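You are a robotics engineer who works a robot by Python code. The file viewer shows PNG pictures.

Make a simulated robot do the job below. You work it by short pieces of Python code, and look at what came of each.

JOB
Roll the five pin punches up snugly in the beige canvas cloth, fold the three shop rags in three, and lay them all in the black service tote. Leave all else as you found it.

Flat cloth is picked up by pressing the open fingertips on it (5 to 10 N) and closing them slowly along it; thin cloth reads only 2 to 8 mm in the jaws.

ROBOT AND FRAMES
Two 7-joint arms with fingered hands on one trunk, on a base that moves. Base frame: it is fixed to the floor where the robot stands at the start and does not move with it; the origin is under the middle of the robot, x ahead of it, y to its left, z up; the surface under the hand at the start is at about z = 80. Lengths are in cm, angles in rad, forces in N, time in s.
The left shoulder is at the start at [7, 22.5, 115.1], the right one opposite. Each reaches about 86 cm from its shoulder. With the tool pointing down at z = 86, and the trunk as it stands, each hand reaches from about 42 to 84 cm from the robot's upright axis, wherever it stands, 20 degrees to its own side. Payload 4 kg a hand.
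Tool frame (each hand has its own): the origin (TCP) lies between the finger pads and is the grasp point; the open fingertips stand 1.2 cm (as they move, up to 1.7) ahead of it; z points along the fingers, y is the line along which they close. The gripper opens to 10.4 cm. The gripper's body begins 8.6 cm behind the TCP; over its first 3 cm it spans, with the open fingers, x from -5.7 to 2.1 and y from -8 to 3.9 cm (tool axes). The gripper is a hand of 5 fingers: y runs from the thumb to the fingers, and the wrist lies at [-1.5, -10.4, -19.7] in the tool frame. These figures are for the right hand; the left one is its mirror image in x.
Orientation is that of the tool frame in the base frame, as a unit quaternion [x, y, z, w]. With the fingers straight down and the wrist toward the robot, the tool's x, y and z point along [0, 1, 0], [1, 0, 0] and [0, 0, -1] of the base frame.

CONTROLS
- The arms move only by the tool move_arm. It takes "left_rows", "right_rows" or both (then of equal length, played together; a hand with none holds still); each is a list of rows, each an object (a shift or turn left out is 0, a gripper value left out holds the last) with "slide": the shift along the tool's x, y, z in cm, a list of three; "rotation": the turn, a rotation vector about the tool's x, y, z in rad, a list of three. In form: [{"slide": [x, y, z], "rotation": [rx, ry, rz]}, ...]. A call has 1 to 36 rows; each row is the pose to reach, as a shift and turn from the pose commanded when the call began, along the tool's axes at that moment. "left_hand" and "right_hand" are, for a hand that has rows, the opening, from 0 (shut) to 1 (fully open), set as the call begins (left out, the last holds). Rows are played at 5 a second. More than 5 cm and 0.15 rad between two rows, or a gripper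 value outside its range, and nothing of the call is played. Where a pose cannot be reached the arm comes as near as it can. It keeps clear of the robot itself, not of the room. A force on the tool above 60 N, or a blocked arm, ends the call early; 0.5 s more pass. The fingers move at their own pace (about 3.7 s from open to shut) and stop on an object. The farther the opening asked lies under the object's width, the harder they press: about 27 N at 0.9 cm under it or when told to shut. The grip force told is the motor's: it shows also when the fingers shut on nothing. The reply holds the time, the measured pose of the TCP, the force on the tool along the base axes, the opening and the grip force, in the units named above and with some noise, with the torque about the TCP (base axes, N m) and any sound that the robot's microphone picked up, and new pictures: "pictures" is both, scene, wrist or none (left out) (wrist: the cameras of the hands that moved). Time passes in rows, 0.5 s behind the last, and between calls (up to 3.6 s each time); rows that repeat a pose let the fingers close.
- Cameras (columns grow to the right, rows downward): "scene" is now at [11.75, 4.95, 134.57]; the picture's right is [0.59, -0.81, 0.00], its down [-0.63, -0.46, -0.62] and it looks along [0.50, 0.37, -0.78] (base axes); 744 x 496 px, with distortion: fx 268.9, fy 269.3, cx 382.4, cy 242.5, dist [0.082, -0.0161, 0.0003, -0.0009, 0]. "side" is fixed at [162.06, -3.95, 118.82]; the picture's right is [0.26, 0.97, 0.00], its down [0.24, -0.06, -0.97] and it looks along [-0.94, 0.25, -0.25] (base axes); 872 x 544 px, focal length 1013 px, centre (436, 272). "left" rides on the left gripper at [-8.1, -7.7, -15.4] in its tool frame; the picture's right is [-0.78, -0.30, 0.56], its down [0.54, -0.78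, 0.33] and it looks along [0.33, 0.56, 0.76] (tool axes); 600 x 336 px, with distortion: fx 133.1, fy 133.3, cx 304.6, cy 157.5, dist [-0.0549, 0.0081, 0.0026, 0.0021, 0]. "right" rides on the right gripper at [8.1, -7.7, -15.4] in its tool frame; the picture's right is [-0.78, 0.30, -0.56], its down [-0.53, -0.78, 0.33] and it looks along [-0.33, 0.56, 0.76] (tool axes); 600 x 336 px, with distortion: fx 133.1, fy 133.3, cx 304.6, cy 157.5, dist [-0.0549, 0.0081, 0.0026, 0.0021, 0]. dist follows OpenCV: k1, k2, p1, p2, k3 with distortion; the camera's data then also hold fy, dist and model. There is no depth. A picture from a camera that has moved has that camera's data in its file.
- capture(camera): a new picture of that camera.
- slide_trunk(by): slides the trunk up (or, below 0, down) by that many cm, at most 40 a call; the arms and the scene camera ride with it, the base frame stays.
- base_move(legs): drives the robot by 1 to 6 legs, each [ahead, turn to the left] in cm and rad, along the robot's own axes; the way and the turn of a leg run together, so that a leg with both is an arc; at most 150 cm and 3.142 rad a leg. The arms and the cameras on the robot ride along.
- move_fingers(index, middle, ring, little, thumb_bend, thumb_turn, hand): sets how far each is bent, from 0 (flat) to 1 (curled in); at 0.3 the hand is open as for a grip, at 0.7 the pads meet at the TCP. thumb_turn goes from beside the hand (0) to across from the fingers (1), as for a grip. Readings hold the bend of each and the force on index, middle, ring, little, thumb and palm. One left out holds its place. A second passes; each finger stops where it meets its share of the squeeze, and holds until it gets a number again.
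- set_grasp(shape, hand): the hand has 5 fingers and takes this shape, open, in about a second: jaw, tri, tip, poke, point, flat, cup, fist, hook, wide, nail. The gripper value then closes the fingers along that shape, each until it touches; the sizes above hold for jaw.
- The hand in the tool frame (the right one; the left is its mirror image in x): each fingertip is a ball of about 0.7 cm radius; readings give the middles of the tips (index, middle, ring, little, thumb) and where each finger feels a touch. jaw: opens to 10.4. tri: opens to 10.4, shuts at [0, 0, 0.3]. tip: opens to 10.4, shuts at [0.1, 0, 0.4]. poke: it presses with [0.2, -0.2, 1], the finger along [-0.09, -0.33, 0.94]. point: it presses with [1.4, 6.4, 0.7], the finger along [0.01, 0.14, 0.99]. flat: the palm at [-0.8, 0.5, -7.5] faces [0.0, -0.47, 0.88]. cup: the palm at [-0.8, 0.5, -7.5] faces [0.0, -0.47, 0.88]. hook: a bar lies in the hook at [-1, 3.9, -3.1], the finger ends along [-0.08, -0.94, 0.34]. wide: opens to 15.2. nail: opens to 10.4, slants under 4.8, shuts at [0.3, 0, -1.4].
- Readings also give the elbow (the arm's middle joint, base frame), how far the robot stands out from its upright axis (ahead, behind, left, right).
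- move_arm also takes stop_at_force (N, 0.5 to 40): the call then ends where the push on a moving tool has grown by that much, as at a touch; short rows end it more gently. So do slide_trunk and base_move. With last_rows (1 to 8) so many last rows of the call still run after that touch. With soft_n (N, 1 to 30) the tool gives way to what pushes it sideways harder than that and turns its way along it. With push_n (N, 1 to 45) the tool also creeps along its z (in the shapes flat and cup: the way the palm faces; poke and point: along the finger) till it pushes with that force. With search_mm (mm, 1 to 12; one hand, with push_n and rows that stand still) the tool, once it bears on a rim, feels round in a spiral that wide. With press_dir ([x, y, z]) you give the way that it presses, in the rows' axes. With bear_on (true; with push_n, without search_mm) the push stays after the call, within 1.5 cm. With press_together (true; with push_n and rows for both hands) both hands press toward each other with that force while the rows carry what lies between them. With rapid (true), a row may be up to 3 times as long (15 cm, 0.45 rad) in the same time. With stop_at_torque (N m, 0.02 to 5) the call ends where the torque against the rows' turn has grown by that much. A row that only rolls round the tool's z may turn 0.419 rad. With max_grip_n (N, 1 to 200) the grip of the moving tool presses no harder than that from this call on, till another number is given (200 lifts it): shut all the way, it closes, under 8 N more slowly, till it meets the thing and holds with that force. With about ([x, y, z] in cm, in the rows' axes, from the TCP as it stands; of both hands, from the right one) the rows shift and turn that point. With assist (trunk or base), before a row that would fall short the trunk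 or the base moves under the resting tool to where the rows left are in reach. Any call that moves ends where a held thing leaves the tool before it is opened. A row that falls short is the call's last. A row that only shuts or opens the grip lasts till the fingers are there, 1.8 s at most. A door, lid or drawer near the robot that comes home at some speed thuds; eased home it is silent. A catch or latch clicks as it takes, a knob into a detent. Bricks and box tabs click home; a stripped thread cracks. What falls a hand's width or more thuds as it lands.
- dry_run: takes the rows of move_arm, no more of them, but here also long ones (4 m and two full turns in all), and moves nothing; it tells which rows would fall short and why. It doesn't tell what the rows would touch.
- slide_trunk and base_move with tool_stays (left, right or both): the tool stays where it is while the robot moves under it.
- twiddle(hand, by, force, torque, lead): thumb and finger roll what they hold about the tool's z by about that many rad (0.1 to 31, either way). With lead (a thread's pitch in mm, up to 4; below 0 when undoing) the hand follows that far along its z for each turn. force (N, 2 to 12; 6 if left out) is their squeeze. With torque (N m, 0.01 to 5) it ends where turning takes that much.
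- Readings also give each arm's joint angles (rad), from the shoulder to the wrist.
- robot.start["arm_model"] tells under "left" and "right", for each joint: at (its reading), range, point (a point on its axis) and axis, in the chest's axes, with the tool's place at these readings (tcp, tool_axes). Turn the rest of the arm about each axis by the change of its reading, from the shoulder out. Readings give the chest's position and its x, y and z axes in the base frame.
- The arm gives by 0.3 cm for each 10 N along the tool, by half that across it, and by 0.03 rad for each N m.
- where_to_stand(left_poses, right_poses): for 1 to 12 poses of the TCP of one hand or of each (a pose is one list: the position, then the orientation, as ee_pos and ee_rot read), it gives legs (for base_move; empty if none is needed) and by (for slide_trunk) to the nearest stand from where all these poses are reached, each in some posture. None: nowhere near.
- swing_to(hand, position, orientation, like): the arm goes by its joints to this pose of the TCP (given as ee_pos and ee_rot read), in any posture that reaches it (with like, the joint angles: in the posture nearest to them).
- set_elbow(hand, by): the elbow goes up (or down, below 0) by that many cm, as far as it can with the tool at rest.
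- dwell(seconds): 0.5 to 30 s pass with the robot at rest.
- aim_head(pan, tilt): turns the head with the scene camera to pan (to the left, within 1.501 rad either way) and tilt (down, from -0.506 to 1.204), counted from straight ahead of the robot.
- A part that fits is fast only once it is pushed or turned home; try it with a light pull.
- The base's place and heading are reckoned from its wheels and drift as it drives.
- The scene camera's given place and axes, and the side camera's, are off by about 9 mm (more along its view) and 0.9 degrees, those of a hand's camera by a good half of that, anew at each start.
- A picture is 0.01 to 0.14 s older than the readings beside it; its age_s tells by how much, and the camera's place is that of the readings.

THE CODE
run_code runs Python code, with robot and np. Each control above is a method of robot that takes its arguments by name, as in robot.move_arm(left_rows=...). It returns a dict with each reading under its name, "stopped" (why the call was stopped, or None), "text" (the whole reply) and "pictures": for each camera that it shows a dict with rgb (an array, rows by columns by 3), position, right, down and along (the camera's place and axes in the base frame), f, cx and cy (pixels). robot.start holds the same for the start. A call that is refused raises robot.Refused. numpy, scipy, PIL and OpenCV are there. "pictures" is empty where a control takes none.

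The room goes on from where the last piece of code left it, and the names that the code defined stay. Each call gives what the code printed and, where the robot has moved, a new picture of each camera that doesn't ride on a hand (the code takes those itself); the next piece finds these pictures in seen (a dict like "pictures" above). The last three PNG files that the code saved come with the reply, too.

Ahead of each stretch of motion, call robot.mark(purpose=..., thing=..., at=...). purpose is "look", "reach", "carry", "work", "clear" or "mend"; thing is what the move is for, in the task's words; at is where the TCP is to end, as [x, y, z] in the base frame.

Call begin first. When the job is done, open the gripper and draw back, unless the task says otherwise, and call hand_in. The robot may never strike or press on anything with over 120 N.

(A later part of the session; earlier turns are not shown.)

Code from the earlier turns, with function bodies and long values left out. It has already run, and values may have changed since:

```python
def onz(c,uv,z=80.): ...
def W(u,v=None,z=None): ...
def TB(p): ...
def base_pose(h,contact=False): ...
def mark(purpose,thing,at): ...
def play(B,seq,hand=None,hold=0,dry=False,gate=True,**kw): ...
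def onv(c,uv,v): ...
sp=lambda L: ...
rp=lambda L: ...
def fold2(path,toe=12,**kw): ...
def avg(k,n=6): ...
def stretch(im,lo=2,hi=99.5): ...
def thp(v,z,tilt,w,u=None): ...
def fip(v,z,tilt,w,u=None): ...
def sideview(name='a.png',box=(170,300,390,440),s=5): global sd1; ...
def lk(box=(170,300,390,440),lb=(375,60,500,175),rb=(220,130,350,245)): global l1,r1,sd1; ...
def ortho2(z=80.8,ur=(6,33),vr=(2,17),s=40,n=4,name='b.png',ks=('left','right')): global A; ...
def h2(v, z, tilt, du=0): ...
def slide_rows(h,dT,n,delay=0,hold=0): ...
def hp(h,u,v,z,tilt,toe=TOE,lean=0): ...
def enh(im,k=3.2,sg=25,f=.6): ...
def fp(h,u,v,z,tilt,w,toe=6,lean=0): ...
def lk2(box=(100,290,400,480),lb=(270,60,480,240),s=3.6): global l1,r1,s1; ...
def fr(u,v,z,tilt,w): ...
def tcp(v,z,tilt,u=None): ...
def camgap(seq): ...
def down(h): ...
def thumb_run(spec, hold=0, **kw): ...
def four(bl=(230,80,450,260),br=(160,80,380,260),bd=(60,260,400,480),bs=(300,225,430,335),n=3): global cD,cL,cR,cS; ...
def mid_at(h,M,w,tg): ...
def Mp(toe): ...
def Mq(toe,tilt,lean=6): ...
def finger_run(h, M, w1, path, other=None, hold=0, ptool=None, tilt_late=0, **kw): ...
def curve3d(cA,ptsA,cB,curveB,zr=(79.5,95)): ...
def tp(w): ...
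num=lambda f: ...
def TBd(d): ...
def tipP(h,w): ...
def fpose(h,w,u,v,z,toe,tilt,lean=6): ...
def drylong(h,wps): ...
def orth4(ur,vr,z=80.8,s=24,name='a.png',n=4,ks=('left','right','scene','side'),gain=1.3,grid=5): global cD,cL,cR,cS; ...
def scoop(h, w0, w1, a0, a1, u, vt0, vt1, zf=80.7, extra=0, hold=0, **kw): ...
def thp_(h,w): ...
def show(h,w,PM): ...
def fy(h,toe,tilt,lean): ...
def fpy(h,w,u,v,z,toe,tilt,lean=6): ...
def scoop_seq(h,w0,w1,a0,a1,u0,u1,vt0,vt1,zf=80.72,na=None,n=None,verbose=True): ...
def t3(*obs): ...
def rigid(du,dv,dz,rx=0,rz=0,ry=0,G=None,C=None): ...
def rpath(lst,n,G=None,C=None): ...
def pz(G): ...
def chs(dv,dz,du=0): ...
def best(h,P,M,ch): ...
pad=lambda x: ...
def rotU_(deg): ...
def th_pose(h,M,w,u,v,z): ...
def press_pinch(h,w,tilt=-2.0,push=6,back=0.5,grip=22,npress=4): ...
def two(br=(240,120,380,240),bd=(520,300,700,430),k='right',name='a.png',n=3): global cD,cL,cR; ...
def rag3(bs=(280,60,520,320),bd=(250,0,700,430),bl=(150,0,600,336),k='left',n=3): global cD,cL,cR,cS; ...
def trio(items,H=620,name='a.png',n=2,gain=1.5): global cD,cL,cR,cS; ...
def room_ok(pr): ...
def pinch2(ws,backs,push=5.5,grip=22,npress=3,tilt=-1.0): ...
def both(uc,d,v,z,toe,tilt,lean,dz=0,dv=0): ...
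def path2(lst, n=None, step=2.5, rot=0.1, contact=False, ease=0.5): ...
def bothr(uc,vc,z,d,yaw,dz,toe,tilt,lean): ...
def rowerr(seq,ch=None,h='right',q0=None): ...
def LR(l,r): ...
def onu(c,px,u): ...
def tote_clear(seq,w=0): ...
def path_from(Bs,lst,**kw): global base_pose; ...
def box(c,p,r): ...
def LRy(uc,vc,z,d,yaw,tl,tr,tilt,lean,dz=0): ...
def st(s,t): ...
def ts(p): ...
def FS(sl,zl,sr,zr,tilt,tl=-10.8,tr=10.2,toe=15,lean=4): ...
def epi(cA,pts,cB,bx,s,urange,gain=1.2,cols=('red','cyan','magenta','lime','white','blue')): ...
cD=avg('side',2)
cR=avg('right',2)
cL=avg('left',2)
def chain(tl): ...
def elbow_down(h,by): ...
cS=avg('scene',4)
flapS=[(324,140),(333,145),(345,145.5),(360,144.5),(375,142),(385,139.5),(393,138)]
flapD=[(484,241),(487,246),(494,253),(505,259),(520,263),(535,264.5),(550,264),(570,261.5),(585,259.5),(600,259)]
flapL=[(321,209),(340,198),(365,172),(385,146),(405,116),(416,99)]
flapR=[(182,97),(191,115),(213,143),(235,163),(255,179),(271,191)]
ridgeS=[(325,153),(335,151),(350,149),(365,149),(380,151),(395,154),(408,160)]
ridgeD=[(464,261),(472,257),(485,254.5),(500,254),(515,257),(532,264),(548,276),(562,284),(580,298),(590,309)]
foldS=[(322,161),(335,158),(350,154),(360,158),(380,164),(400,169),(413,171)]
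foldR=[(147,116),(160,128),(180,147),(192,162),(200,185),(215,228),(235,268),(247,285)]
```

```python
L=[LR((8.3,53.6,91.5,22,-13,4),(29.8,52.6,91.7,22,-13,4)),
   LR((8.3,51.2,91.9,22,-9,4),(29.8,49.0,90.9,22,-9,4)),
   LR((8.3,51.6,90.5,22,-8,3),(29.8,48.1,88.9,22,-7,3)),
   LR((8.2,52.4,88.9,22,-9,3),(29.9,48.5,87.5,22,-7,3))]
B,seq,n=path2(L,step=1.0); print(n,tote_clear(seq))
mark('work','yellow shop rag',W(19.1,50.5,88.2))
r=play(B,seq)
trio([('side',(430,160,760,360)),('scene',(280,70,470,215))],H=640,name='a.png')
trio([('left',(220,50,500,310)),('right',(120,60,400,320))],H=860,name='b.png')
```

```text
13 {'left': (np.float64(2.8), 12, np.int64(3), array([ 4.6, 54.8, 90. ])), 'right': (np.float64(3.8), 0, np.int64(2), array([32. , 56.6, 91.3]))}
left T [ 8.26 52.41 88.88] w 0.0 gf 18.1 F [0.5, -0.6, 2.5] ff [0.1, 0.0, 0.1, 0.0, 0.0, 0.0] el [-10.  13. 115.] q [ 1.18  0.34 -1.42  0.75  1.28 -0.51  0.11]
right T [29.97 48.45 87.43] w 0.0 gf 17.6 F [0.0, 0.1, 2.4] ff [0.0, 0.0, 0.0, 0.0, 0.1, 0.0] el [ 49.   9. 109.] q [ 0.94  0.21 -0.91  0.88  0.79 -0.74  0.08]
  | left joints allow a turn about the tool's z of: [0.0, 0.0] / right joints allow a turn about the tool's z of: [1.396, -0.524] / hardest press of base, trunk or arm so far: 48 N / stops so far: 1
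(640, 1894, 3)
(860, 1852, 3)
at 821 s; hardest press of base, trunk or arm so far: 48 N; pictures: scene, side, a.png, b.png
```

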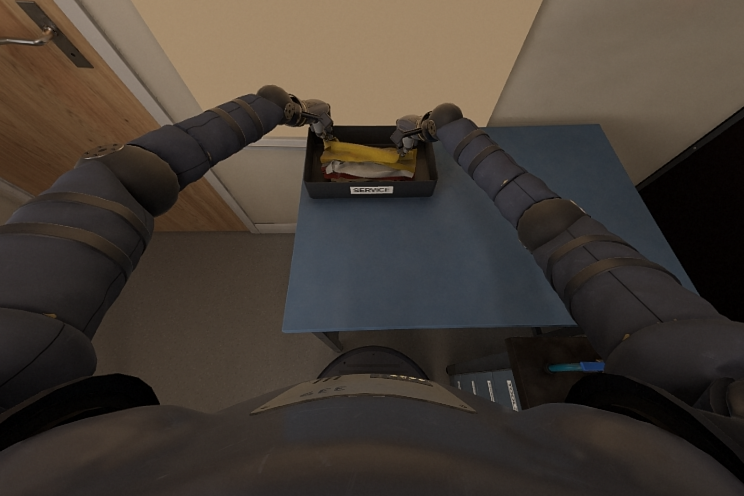

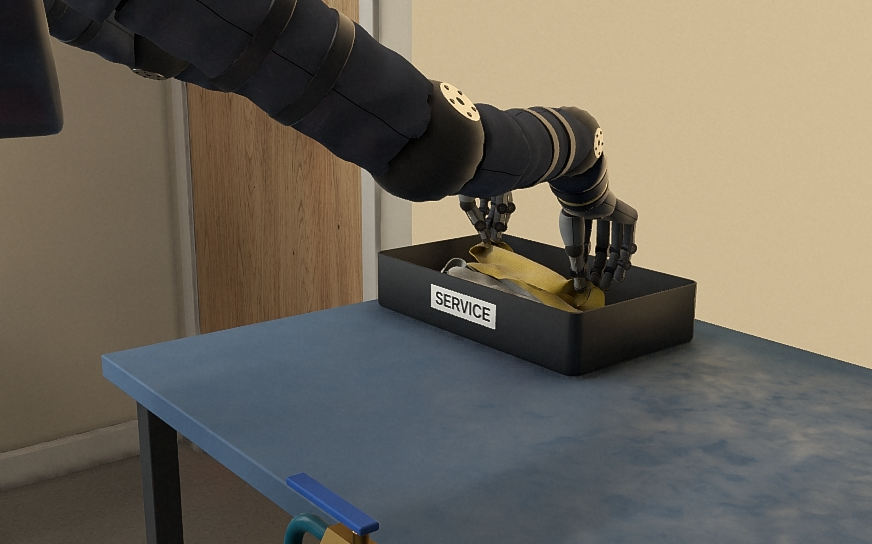

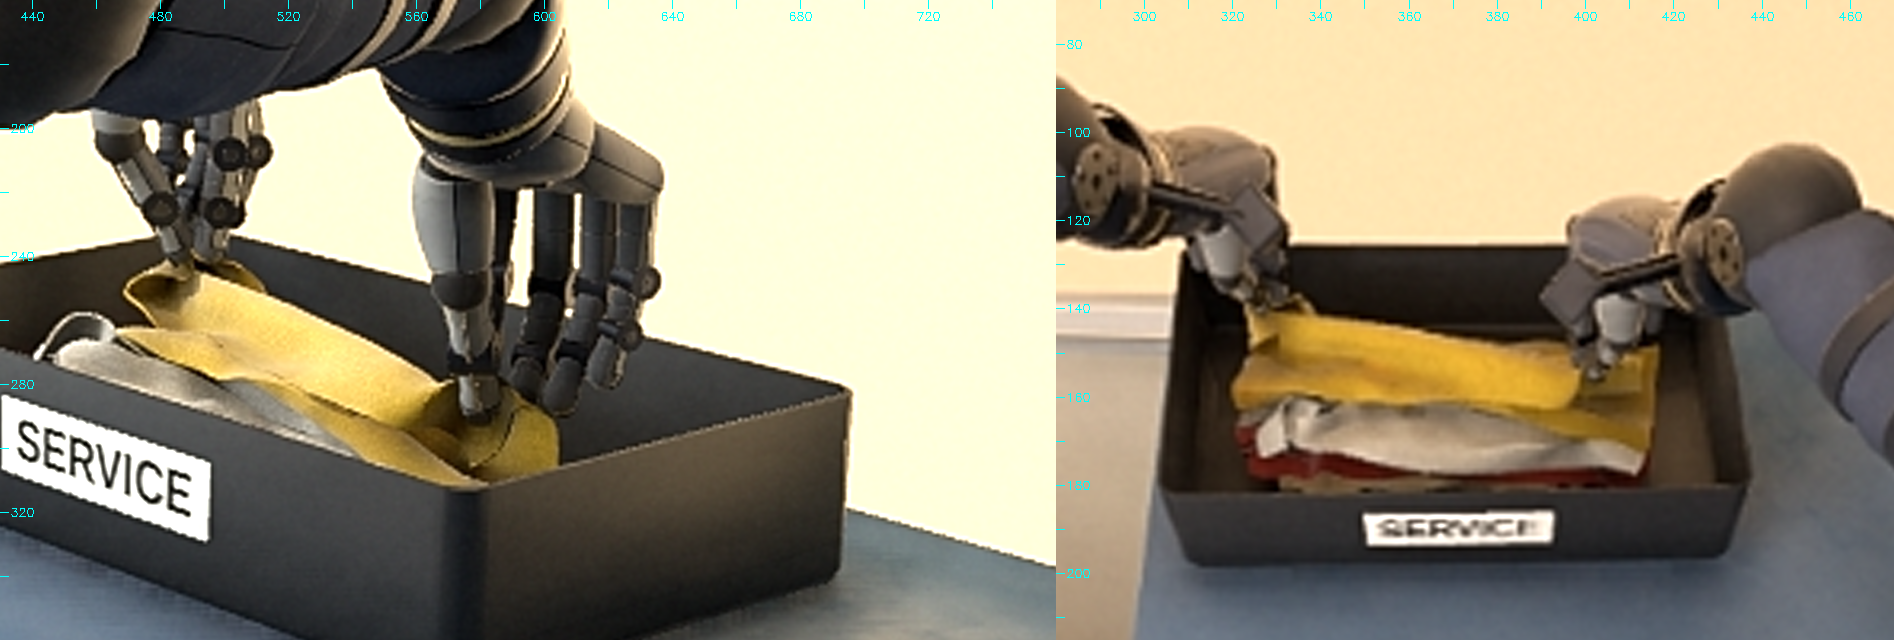

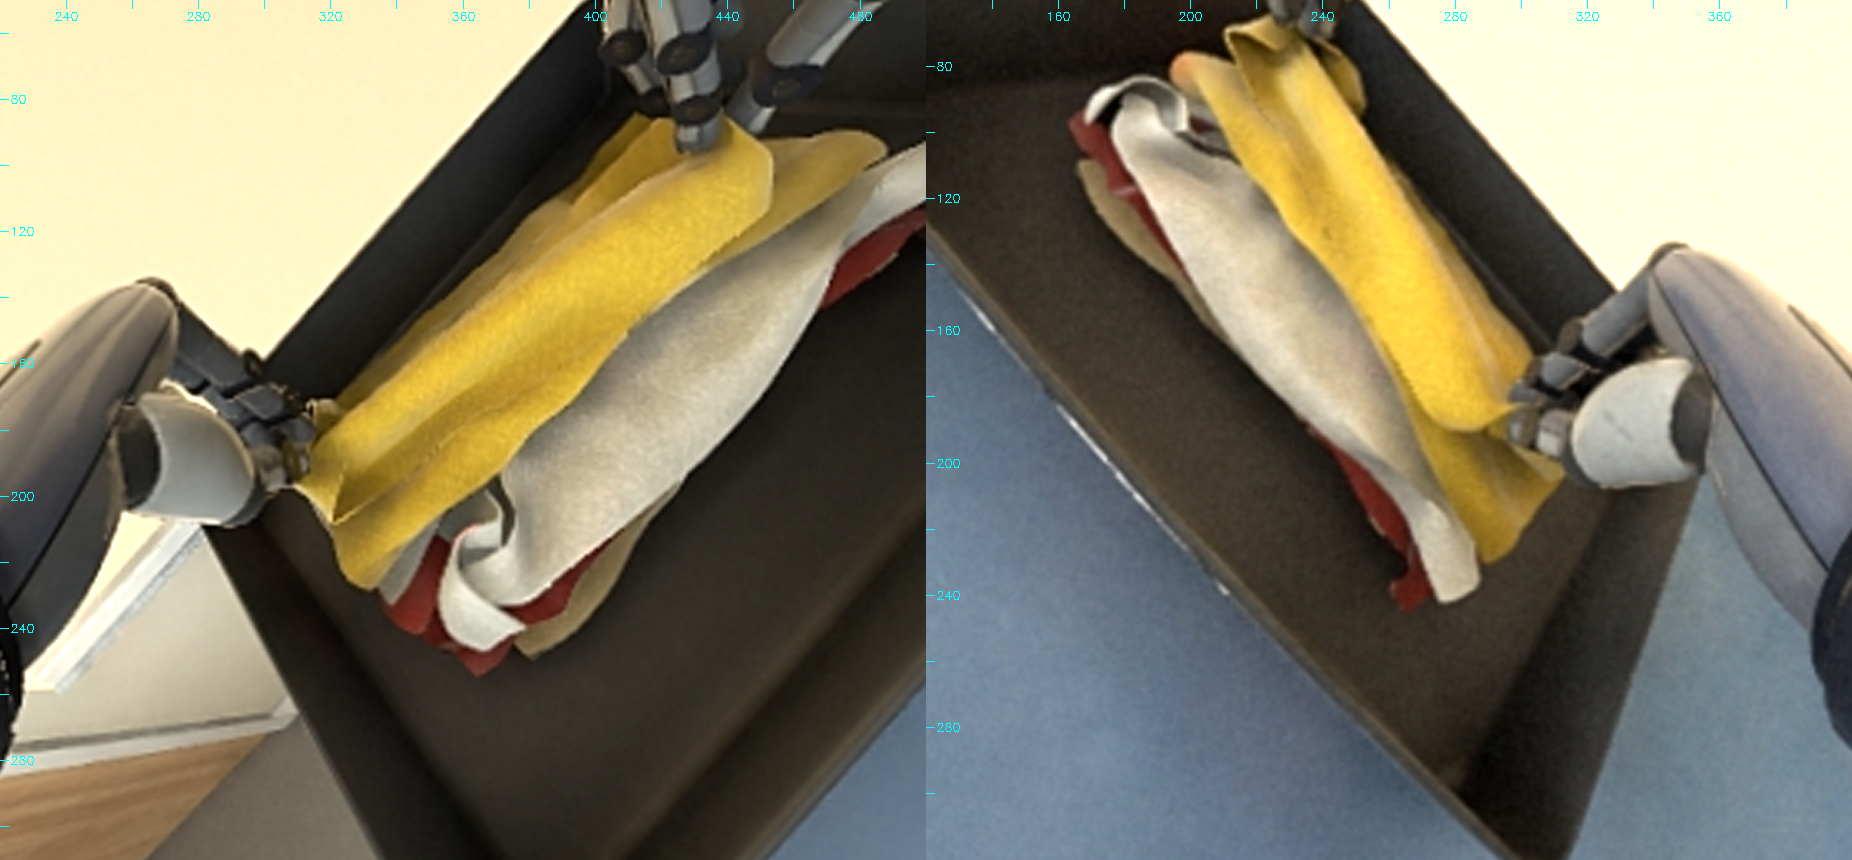

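```python
trio([('left',(300,75,500,240))],H=1100,name='a.png',n=6)
trio([('right',(185,55,335,240))],H=1100,name='b.png',n=6)
trio([('side',(455,225,625,325))],H=1000,name='c.png',n=4)
```

```text
(1100, 1333, 3)
(1100, 891, 3)
(1000, 1700, 3)
at 821 s; hardest press of base, trunk or arm so far: 48 N; pictures: a.png, b.png, c.png
```

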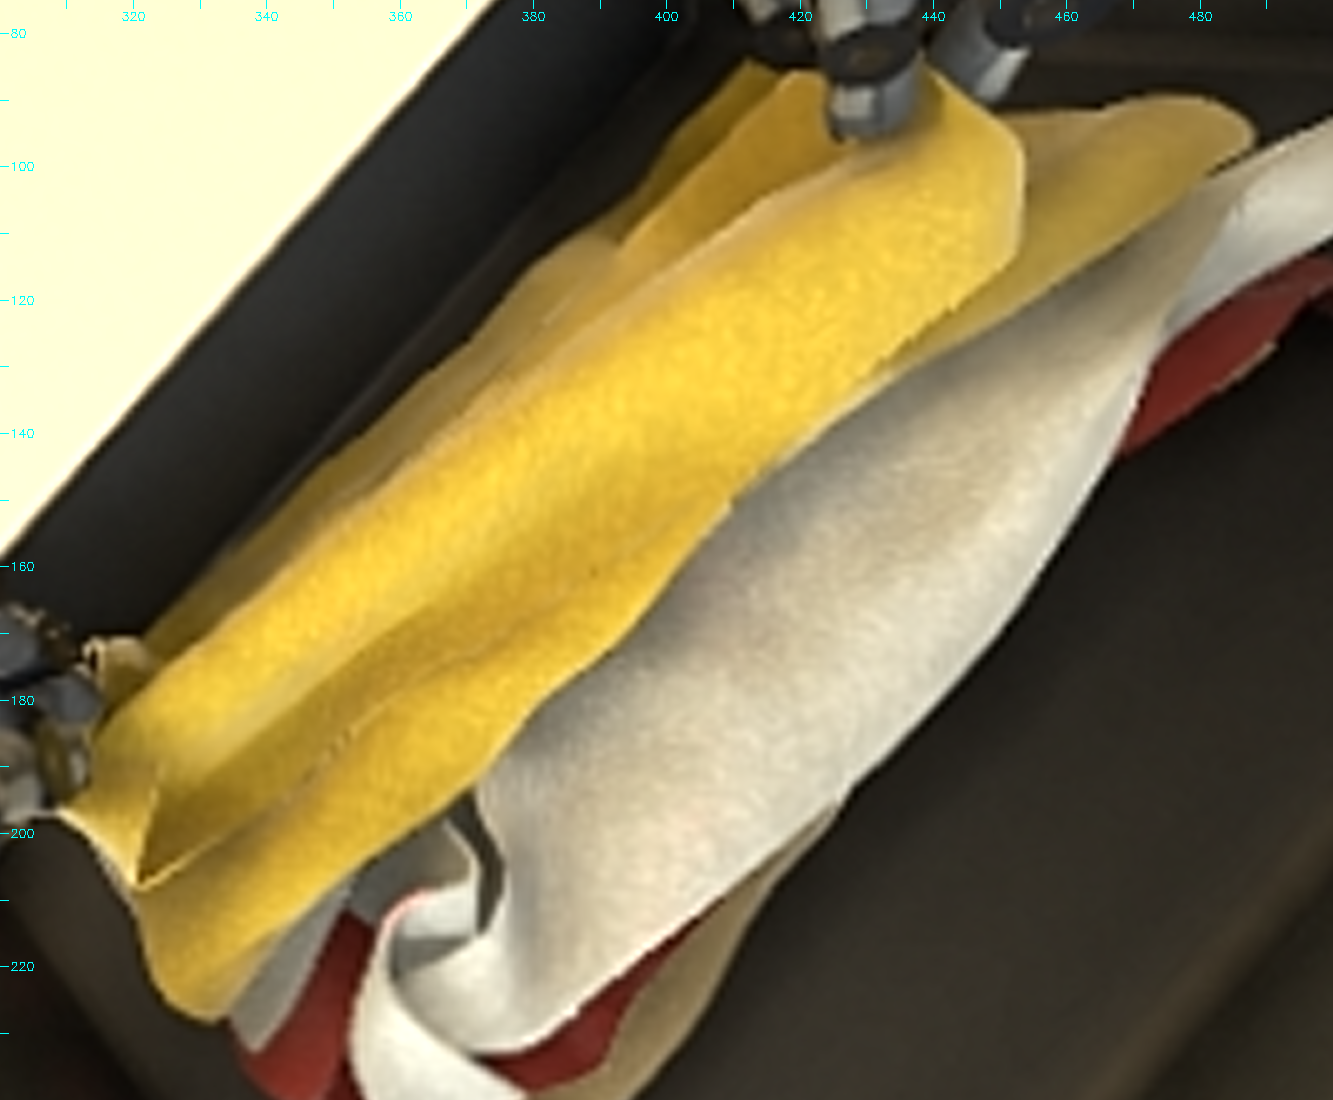

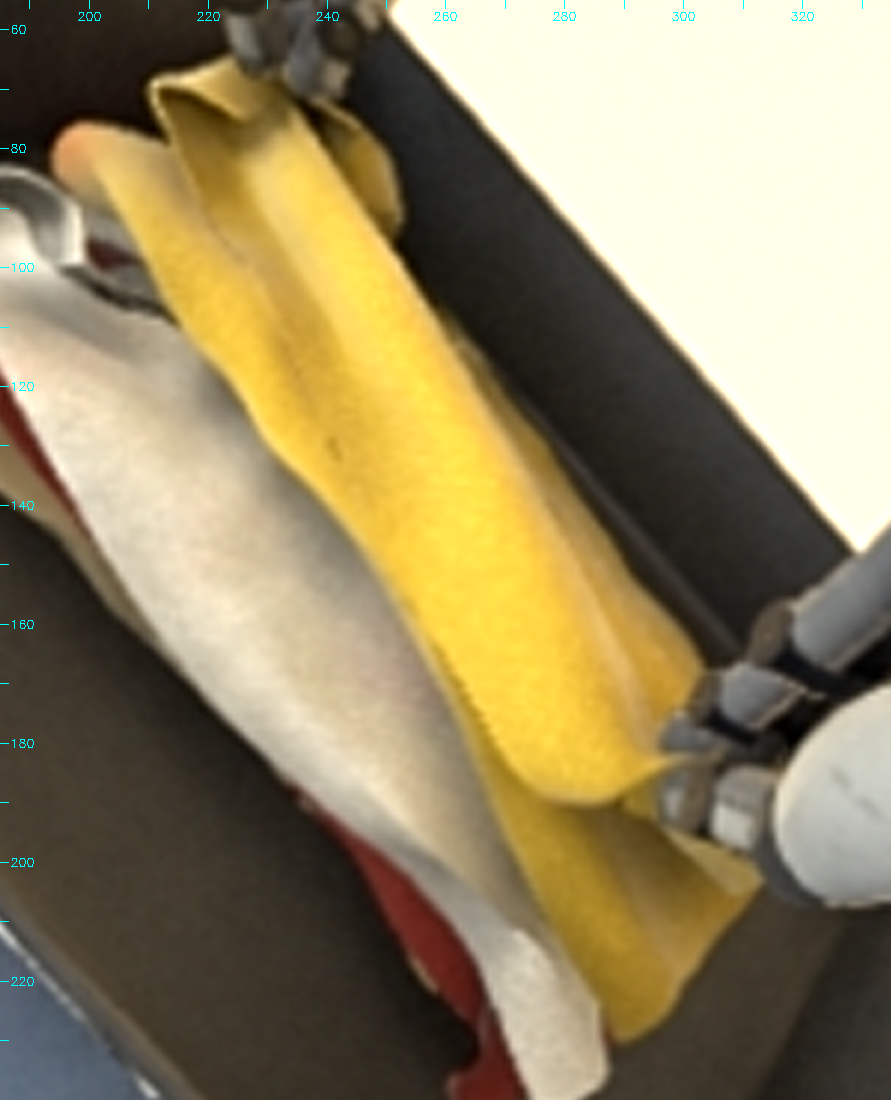

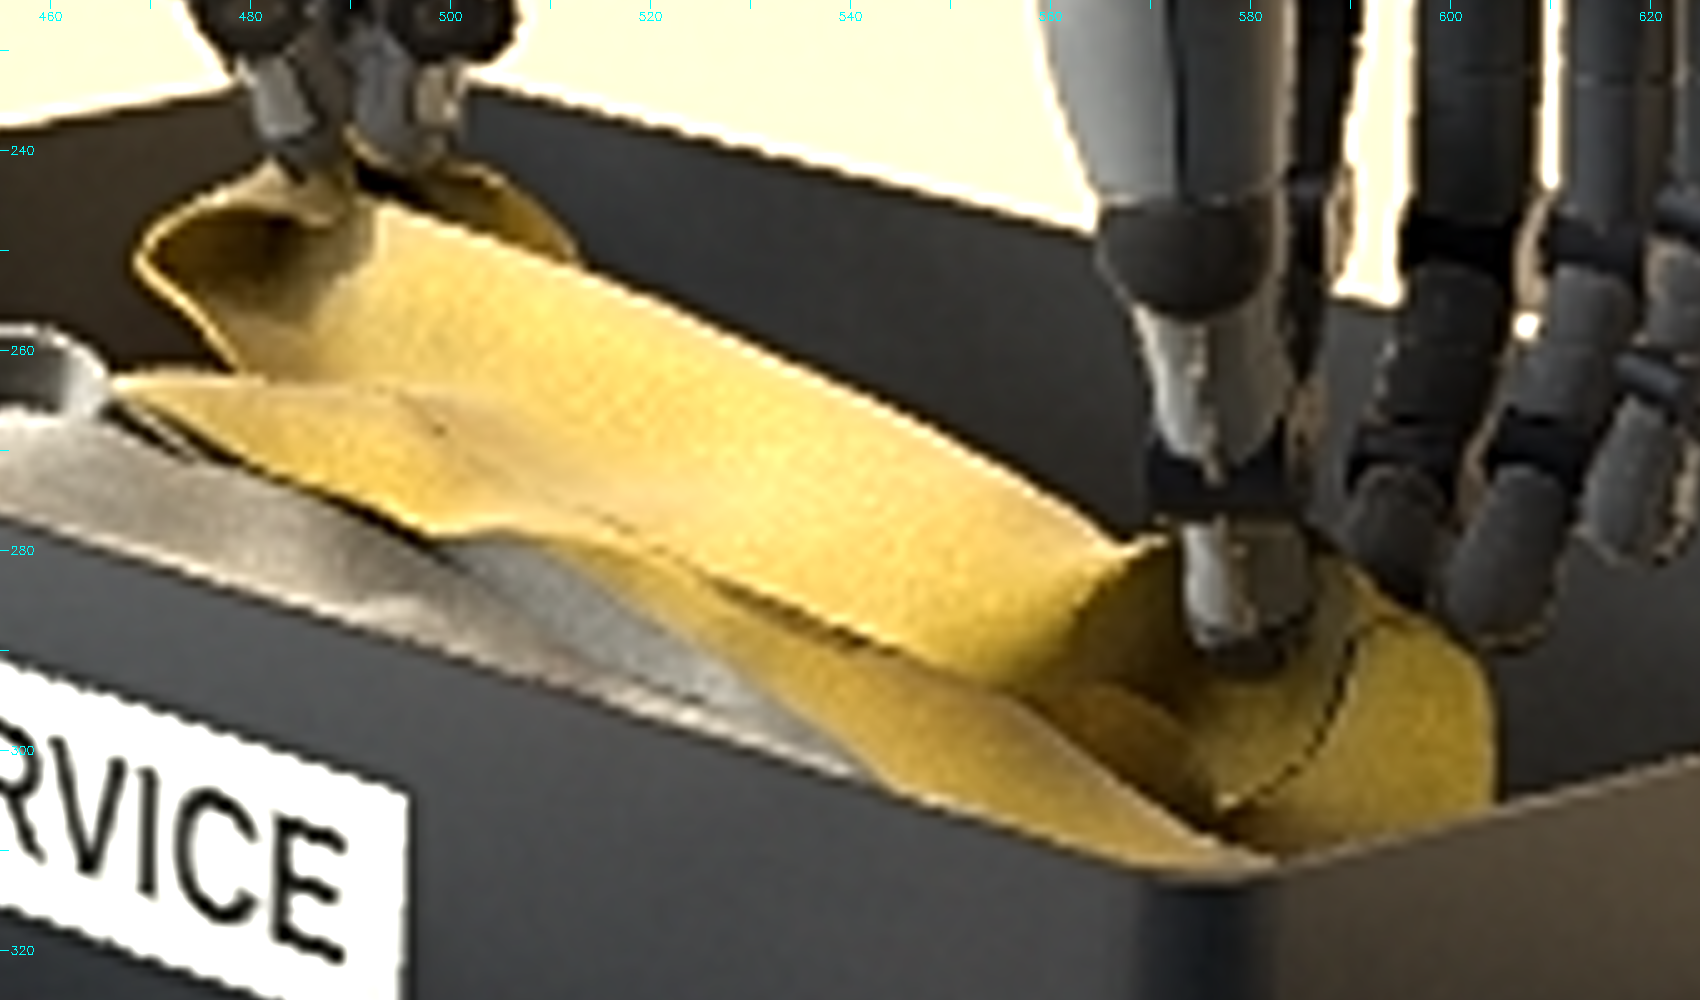

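```python
farL=[(322,170),(335,157),(350,143),(370,126),(380,115),(393,111),(405,99),(418,87)]
farR=[(260,108),(268,120),(280,137),(290,151),(300,162),(303,168)]
print(curve3d(cL,farL,cR,farR))
for z in (81,82.5): print(z,[TB(p)[:2].round(1).tolist() for p in onz(cL,farL+[(400,98),(412,84)],z)])
print('left loop',t3((cR,(251,88)),(cD,(511,249))))
print('left corner bend',t3((cR,(210,70)),(cD,(469,251)),(cL,(321,207))))
edgeL=[(335,199),(352,184),(370,172),(390,161),(430,131),(450,114)]
edgeR=[(214,80),(220,92),(232,108),(241,130),(255,158),(266,177),(274,188)]
print(curve3d(cL,edgeL,cR,edgeR))
foldL=[(333,228),(350,207),(372,192),(393,171),(410,150),(440,128),(480,103)]
foldR=[(194,83),(205,92),(214,109),(230,130),(243,143),(257,167),(275,207),(289,230)]
print(curve3d(cL,foldL,cR,foldR))
print('R corner tip',t3((cD,(577,306)),(cR,(312,205))))
L=[LR((8.0,53.0,87.4,22,-10,3),(30.0,48.7,86.7,22,-7,3)),LR((7.9,53.2,86.2,22,-11,3),(30.1,48.8,86.0,22,-7,3))]
B,seq,n=path2(L,step=0.8); print(n,tote_clear(seq),tote_clear(seq,3.2)); pr=play(B,seq,dry=True)
```

```text
[[11.2 59.4 79.5  2.1]
 [15.4 59.2 79.5  1.3]
 [19.9 58.7 79.5  1.7]
 [25.5 57.7 79.5  0.5]
 [28.  56.9 80.6  1. ]
 [25.9 52.2 85.4  0. ]
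 [27.7 51.4 86.4  0.3]
 [27.6 49.6 88.9  2.8]]
81 [[11.2, 58.3], [15.1, 58.0], [19.4, 57.6], [24.6, 56.7], [27.7, 56.7], [29.4, 55.0], [32.8, 54.7], [36.3, 54.3], [32.9, 55.8], [36.9, 55.8]]
82.5 [[11.2, 57.1], [14.9, 56.9], [18.8, 56.5], [23.7, 55.6], [26.7, 55.6], [28.2, 54.0], [31.4, 53.8], [34.6, 53.4], [31.4, 54.8], [35.2, 54.8]]
left loop [13.  52.4 87.7]
left corner bend [ 7.3 49.6 86.7]
[[ 9.2 50.5 83.5  0.1]
 [12.7 49.8 84.2  0.1]
 [15.1 47.8 86.9  0.1]
 [16.5 45.8 89.8  0.1]
 [26.1 46.9 82.9  0. ]
 [27.9 45.8 84.9  0.9]]
[[ 5.9 47.9 83.   0.7]
 [ 9.9 48.4 82.4  0. ]
 [13.5 46.8 84.7  0.1]
 [17.4 46.6 84.7  0.1]
 [22.4 47.4 82.3  0.1]
 [24.3 45.2 86.5  1.4]
 [34.6 44.8 80.8  0. ]]
R corner tip [32.6 46.3 86.1]
5 {'left': (np.float64(1.2), 4, np.int64(3), array([ 4.3, 55.5, 87.4])), 'right': (np.float64(4.5), 4, np.int64(3), array([33.7, 51.2, 87.1]))} {'left': (np.float64(1.0), 4, np.int64(8), array([ 6.5, 57.5, 88.4])), 'right': (np.float64(4.6), 4, np.int64(5), array([32.9, 53.7, 88.8]))}
 pred left n 5 err 0.0 margin 0.56 q [ 1.12  0.27 -1.36  0.6   1.4  -0.43 -0.12] elbow end [ -8.  13. 113.] min [-10.  13. 113.] max [ -8.  13. 115.]
 pred right n 5 err 0.0 margin 0.59 q [ 0.94  0.19 -0.91  0.8   0.82 -0.69  0.03] elbow end [ 48.   9. 109.] min [ 48.   9. 109.] max [ 49.   9. 109.]
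 dry: None | every row is in reach
at 821 s; hardest press of base, trunk or arm so far: 48 N; pictures: scene, side
```

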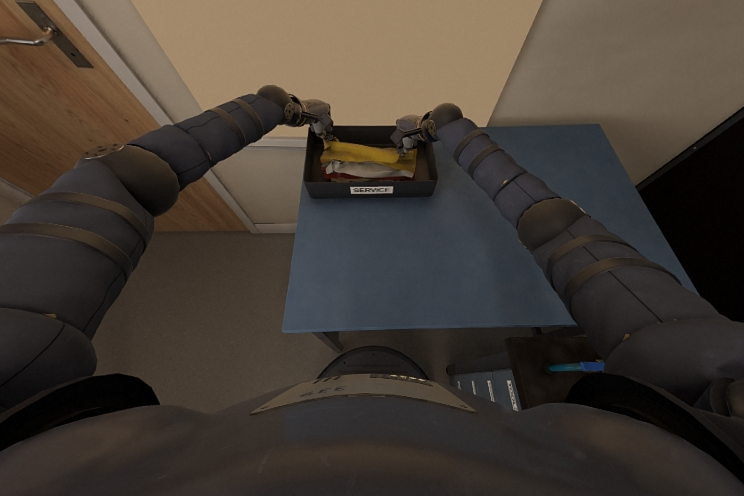

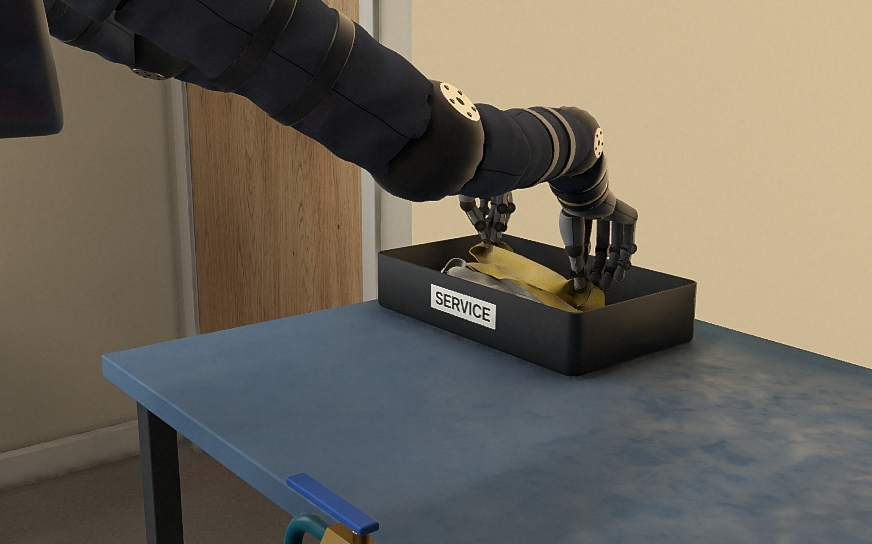

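```python
L=[LR((8.1,52.4,87.6,23,-9,3),(30.0,48.5,86.7,22,-7,3)),LR((8.0,52.4,86.6,25,-10,3),(30.1,48.5,86.1,22,-7,3))]
B,seq,n=path2(L,step=0.8); print(n,tote_clear(seq),tote_clear(seq,3.2))
mark('carry','yellow shop rag',W(19.05,50.45,86.35))
r=play(B,seq,stop_at_force=8)
trio([('left',(290,70,500,240)),('right',(185,50,335,240))],H=900,name='a.png',n=3)
trio([('side',(455,215,635,325))],H=900,name='b.png',n=3)
```

```text
4 {'left': (np.float64(1.5), 3, np.int64(3), array([ 4.5, 54.9, 87.7])), 'right': (np.float64(4.6), 3, np.int64(3), array([33.7, 50.9, 87.2]))} {'left': (np.float64(1.8), 3, np.int64(8), array([ 6.9, 56.8, 88.8])), 'right': (np.float64(5.0), 3, np.int64(5), array([32.9, 53.4, 88.9]))}
left T [ 7.93 52.42 86.61] w 0.0 gf 18.1 F [-0.3, -0.2, 1.1] ff [0.1, 0.0, 0.0, 0.1, 0.1, 0.0] el [ -9.  13. 114.] q [ 1.12  0.3  -1.34  0.64  1.44 -0.48 -0.19]
right T [30.1  48.51 86.13] w 0.0 gf 18.0 F [-1.1, -0.7, 1.3] ff [0.0, 0.0, 0.0, 0.0, 0.1, 0.0] el [ 49.   9. 109.] q [ 0.93  0.2  -0.91  0.83  0.81 -0.7   0.04]
  | left joints allow a turn about the tool's z of: [0.0, 0.0] / right joints allow a turn about the tool's z of: [1.222, -0.524] / hardest press of base, trunk or arm so far: 48 N / stops so far: 1
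(899, 1821, 3)
(900, 1472, 3)
at 823 s; hardest press of base, trunk or arm so far: 48 N; pictures: scene, side, a.png, b.png
```

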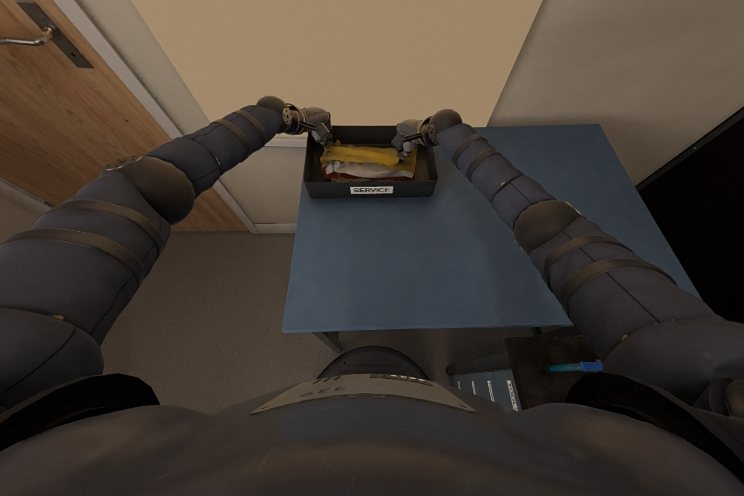

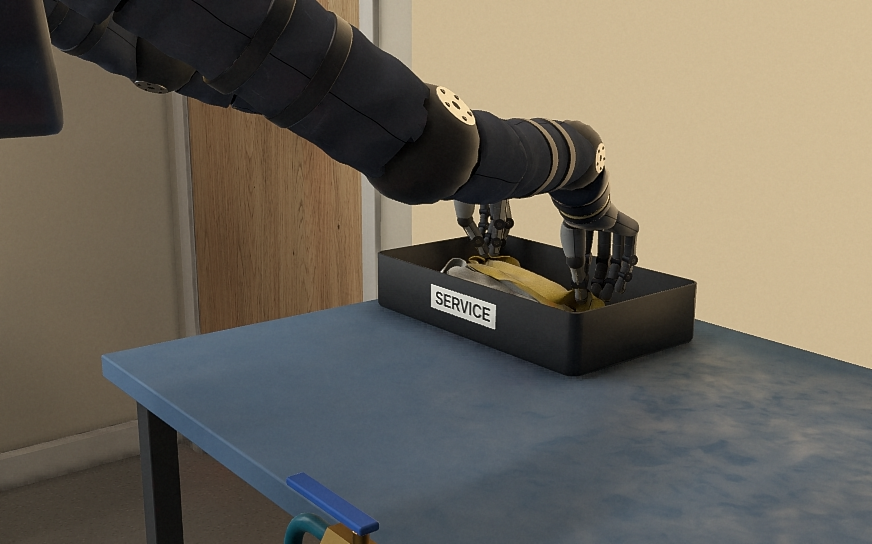

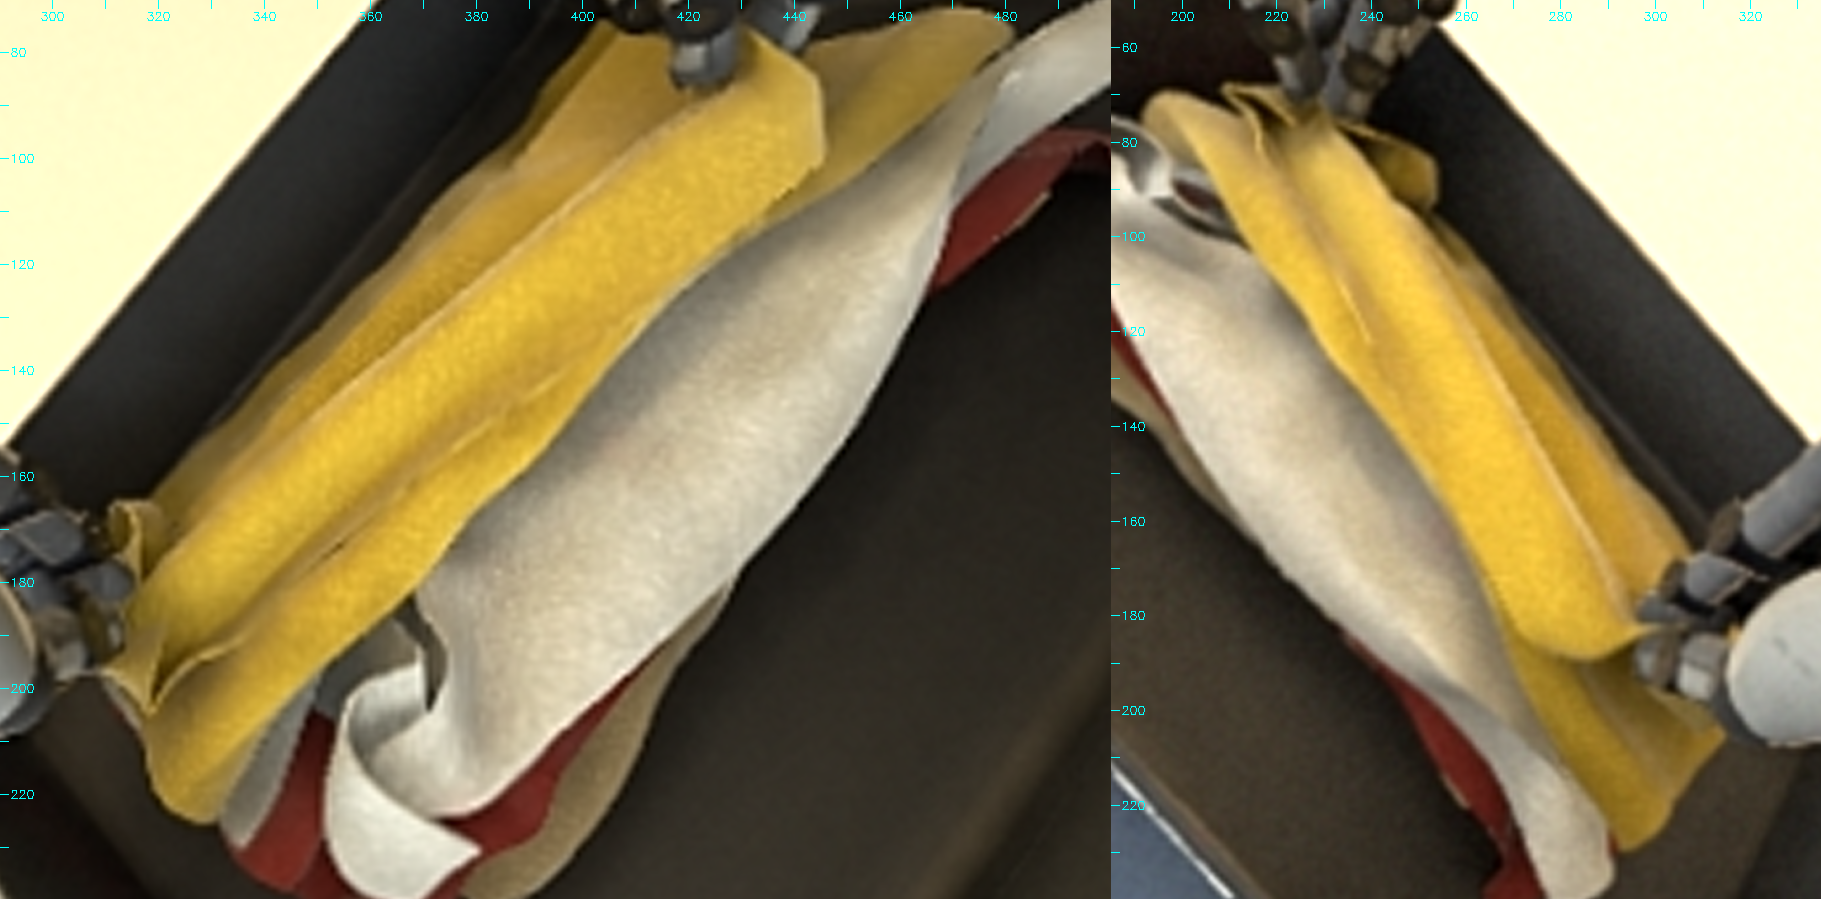

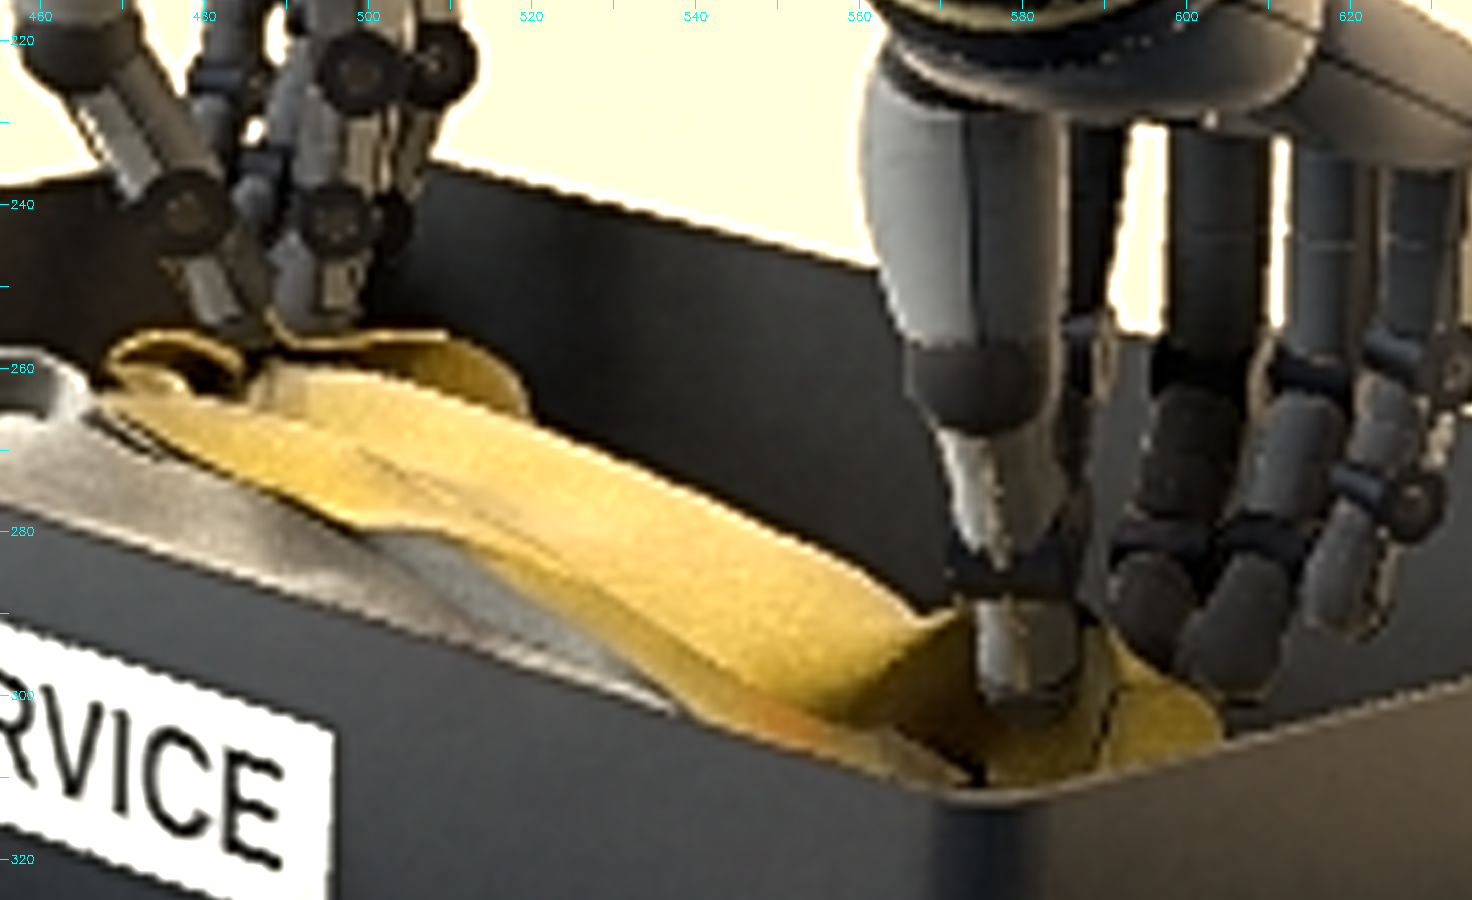

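```python
B={h:base_pose(h) for h in ('left','right')}
P1=LR((8.0,52.3,87.0,25,-10,3),(30.1,48.4,86.5,22,-7,3)); P2=LR((7.8,52.0,89.8,25,-11,3),(30.4,48.2,89.3,22,-8,3))
_,s1,_=path2([P1],n=6,ease=0); _,s2,_=path_from(P1,[P2],n=4,ease=0.5)
seq={h:s1[h]+s2[h] for h in B}; print(tote_clear(seq,3.2))
mark('clear','yellow shop rag',W(19.1,50.1,89.5))
r=play(B,seq,{'left':3.2/10.4,'right':3.2/10.4})
trio([('left',(290,70,500,260)),('right',(175,50,345,260))],H=900,name='a.png',n=3)
trio([('side',(445,200,645,330)),('scene',(300,115,440,200))],H=600,name='b.png',n=3)
```

```text
{'left': (np.float64(1.8), 0, np.int64(8), array([ 6.8, 56.8, 88.9])), 'right': (np.float64(5.0), 0, np.int64(5), array([32.9, 53.4, 89. ]))}
left T [ 7.77 51.98 89.83] w 3.39 gf 0.1 F [-0.8, -0.9, 0.8] ff [0.0, 0.0, 0.0, 0.0, 0.1, 0.0] el [-12.  13. 115.] q [ 1.16  0.39 -1.38  0.82  1.31 -0.5   0.01]
right T [30.43 48.2  89.34] w 3.13 gf 0.1 F [0.6, -0.7, 0.1] ff [0.0, 0.1, 0.0, 0.0, 0.1, 0.0] el [ 50.   9. 109.] q [ 0.94  0.25 -0.9   0.96  0.78 -0.78  0.11]
  | left joints allow a turn about the tool's z of: [0.0, 0.0] / right joints allow a turn about the tool's z of: [1.396, -0.698] / hardest press of base, trunk or arm so far: 48 N / stops so far: 1
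(899, 1722, 3)
(600, 1911, 3)
at 826 s; hardest press of base, trunk or arm so far: 48 N; pictures: scene, side, a.png, b.png
```

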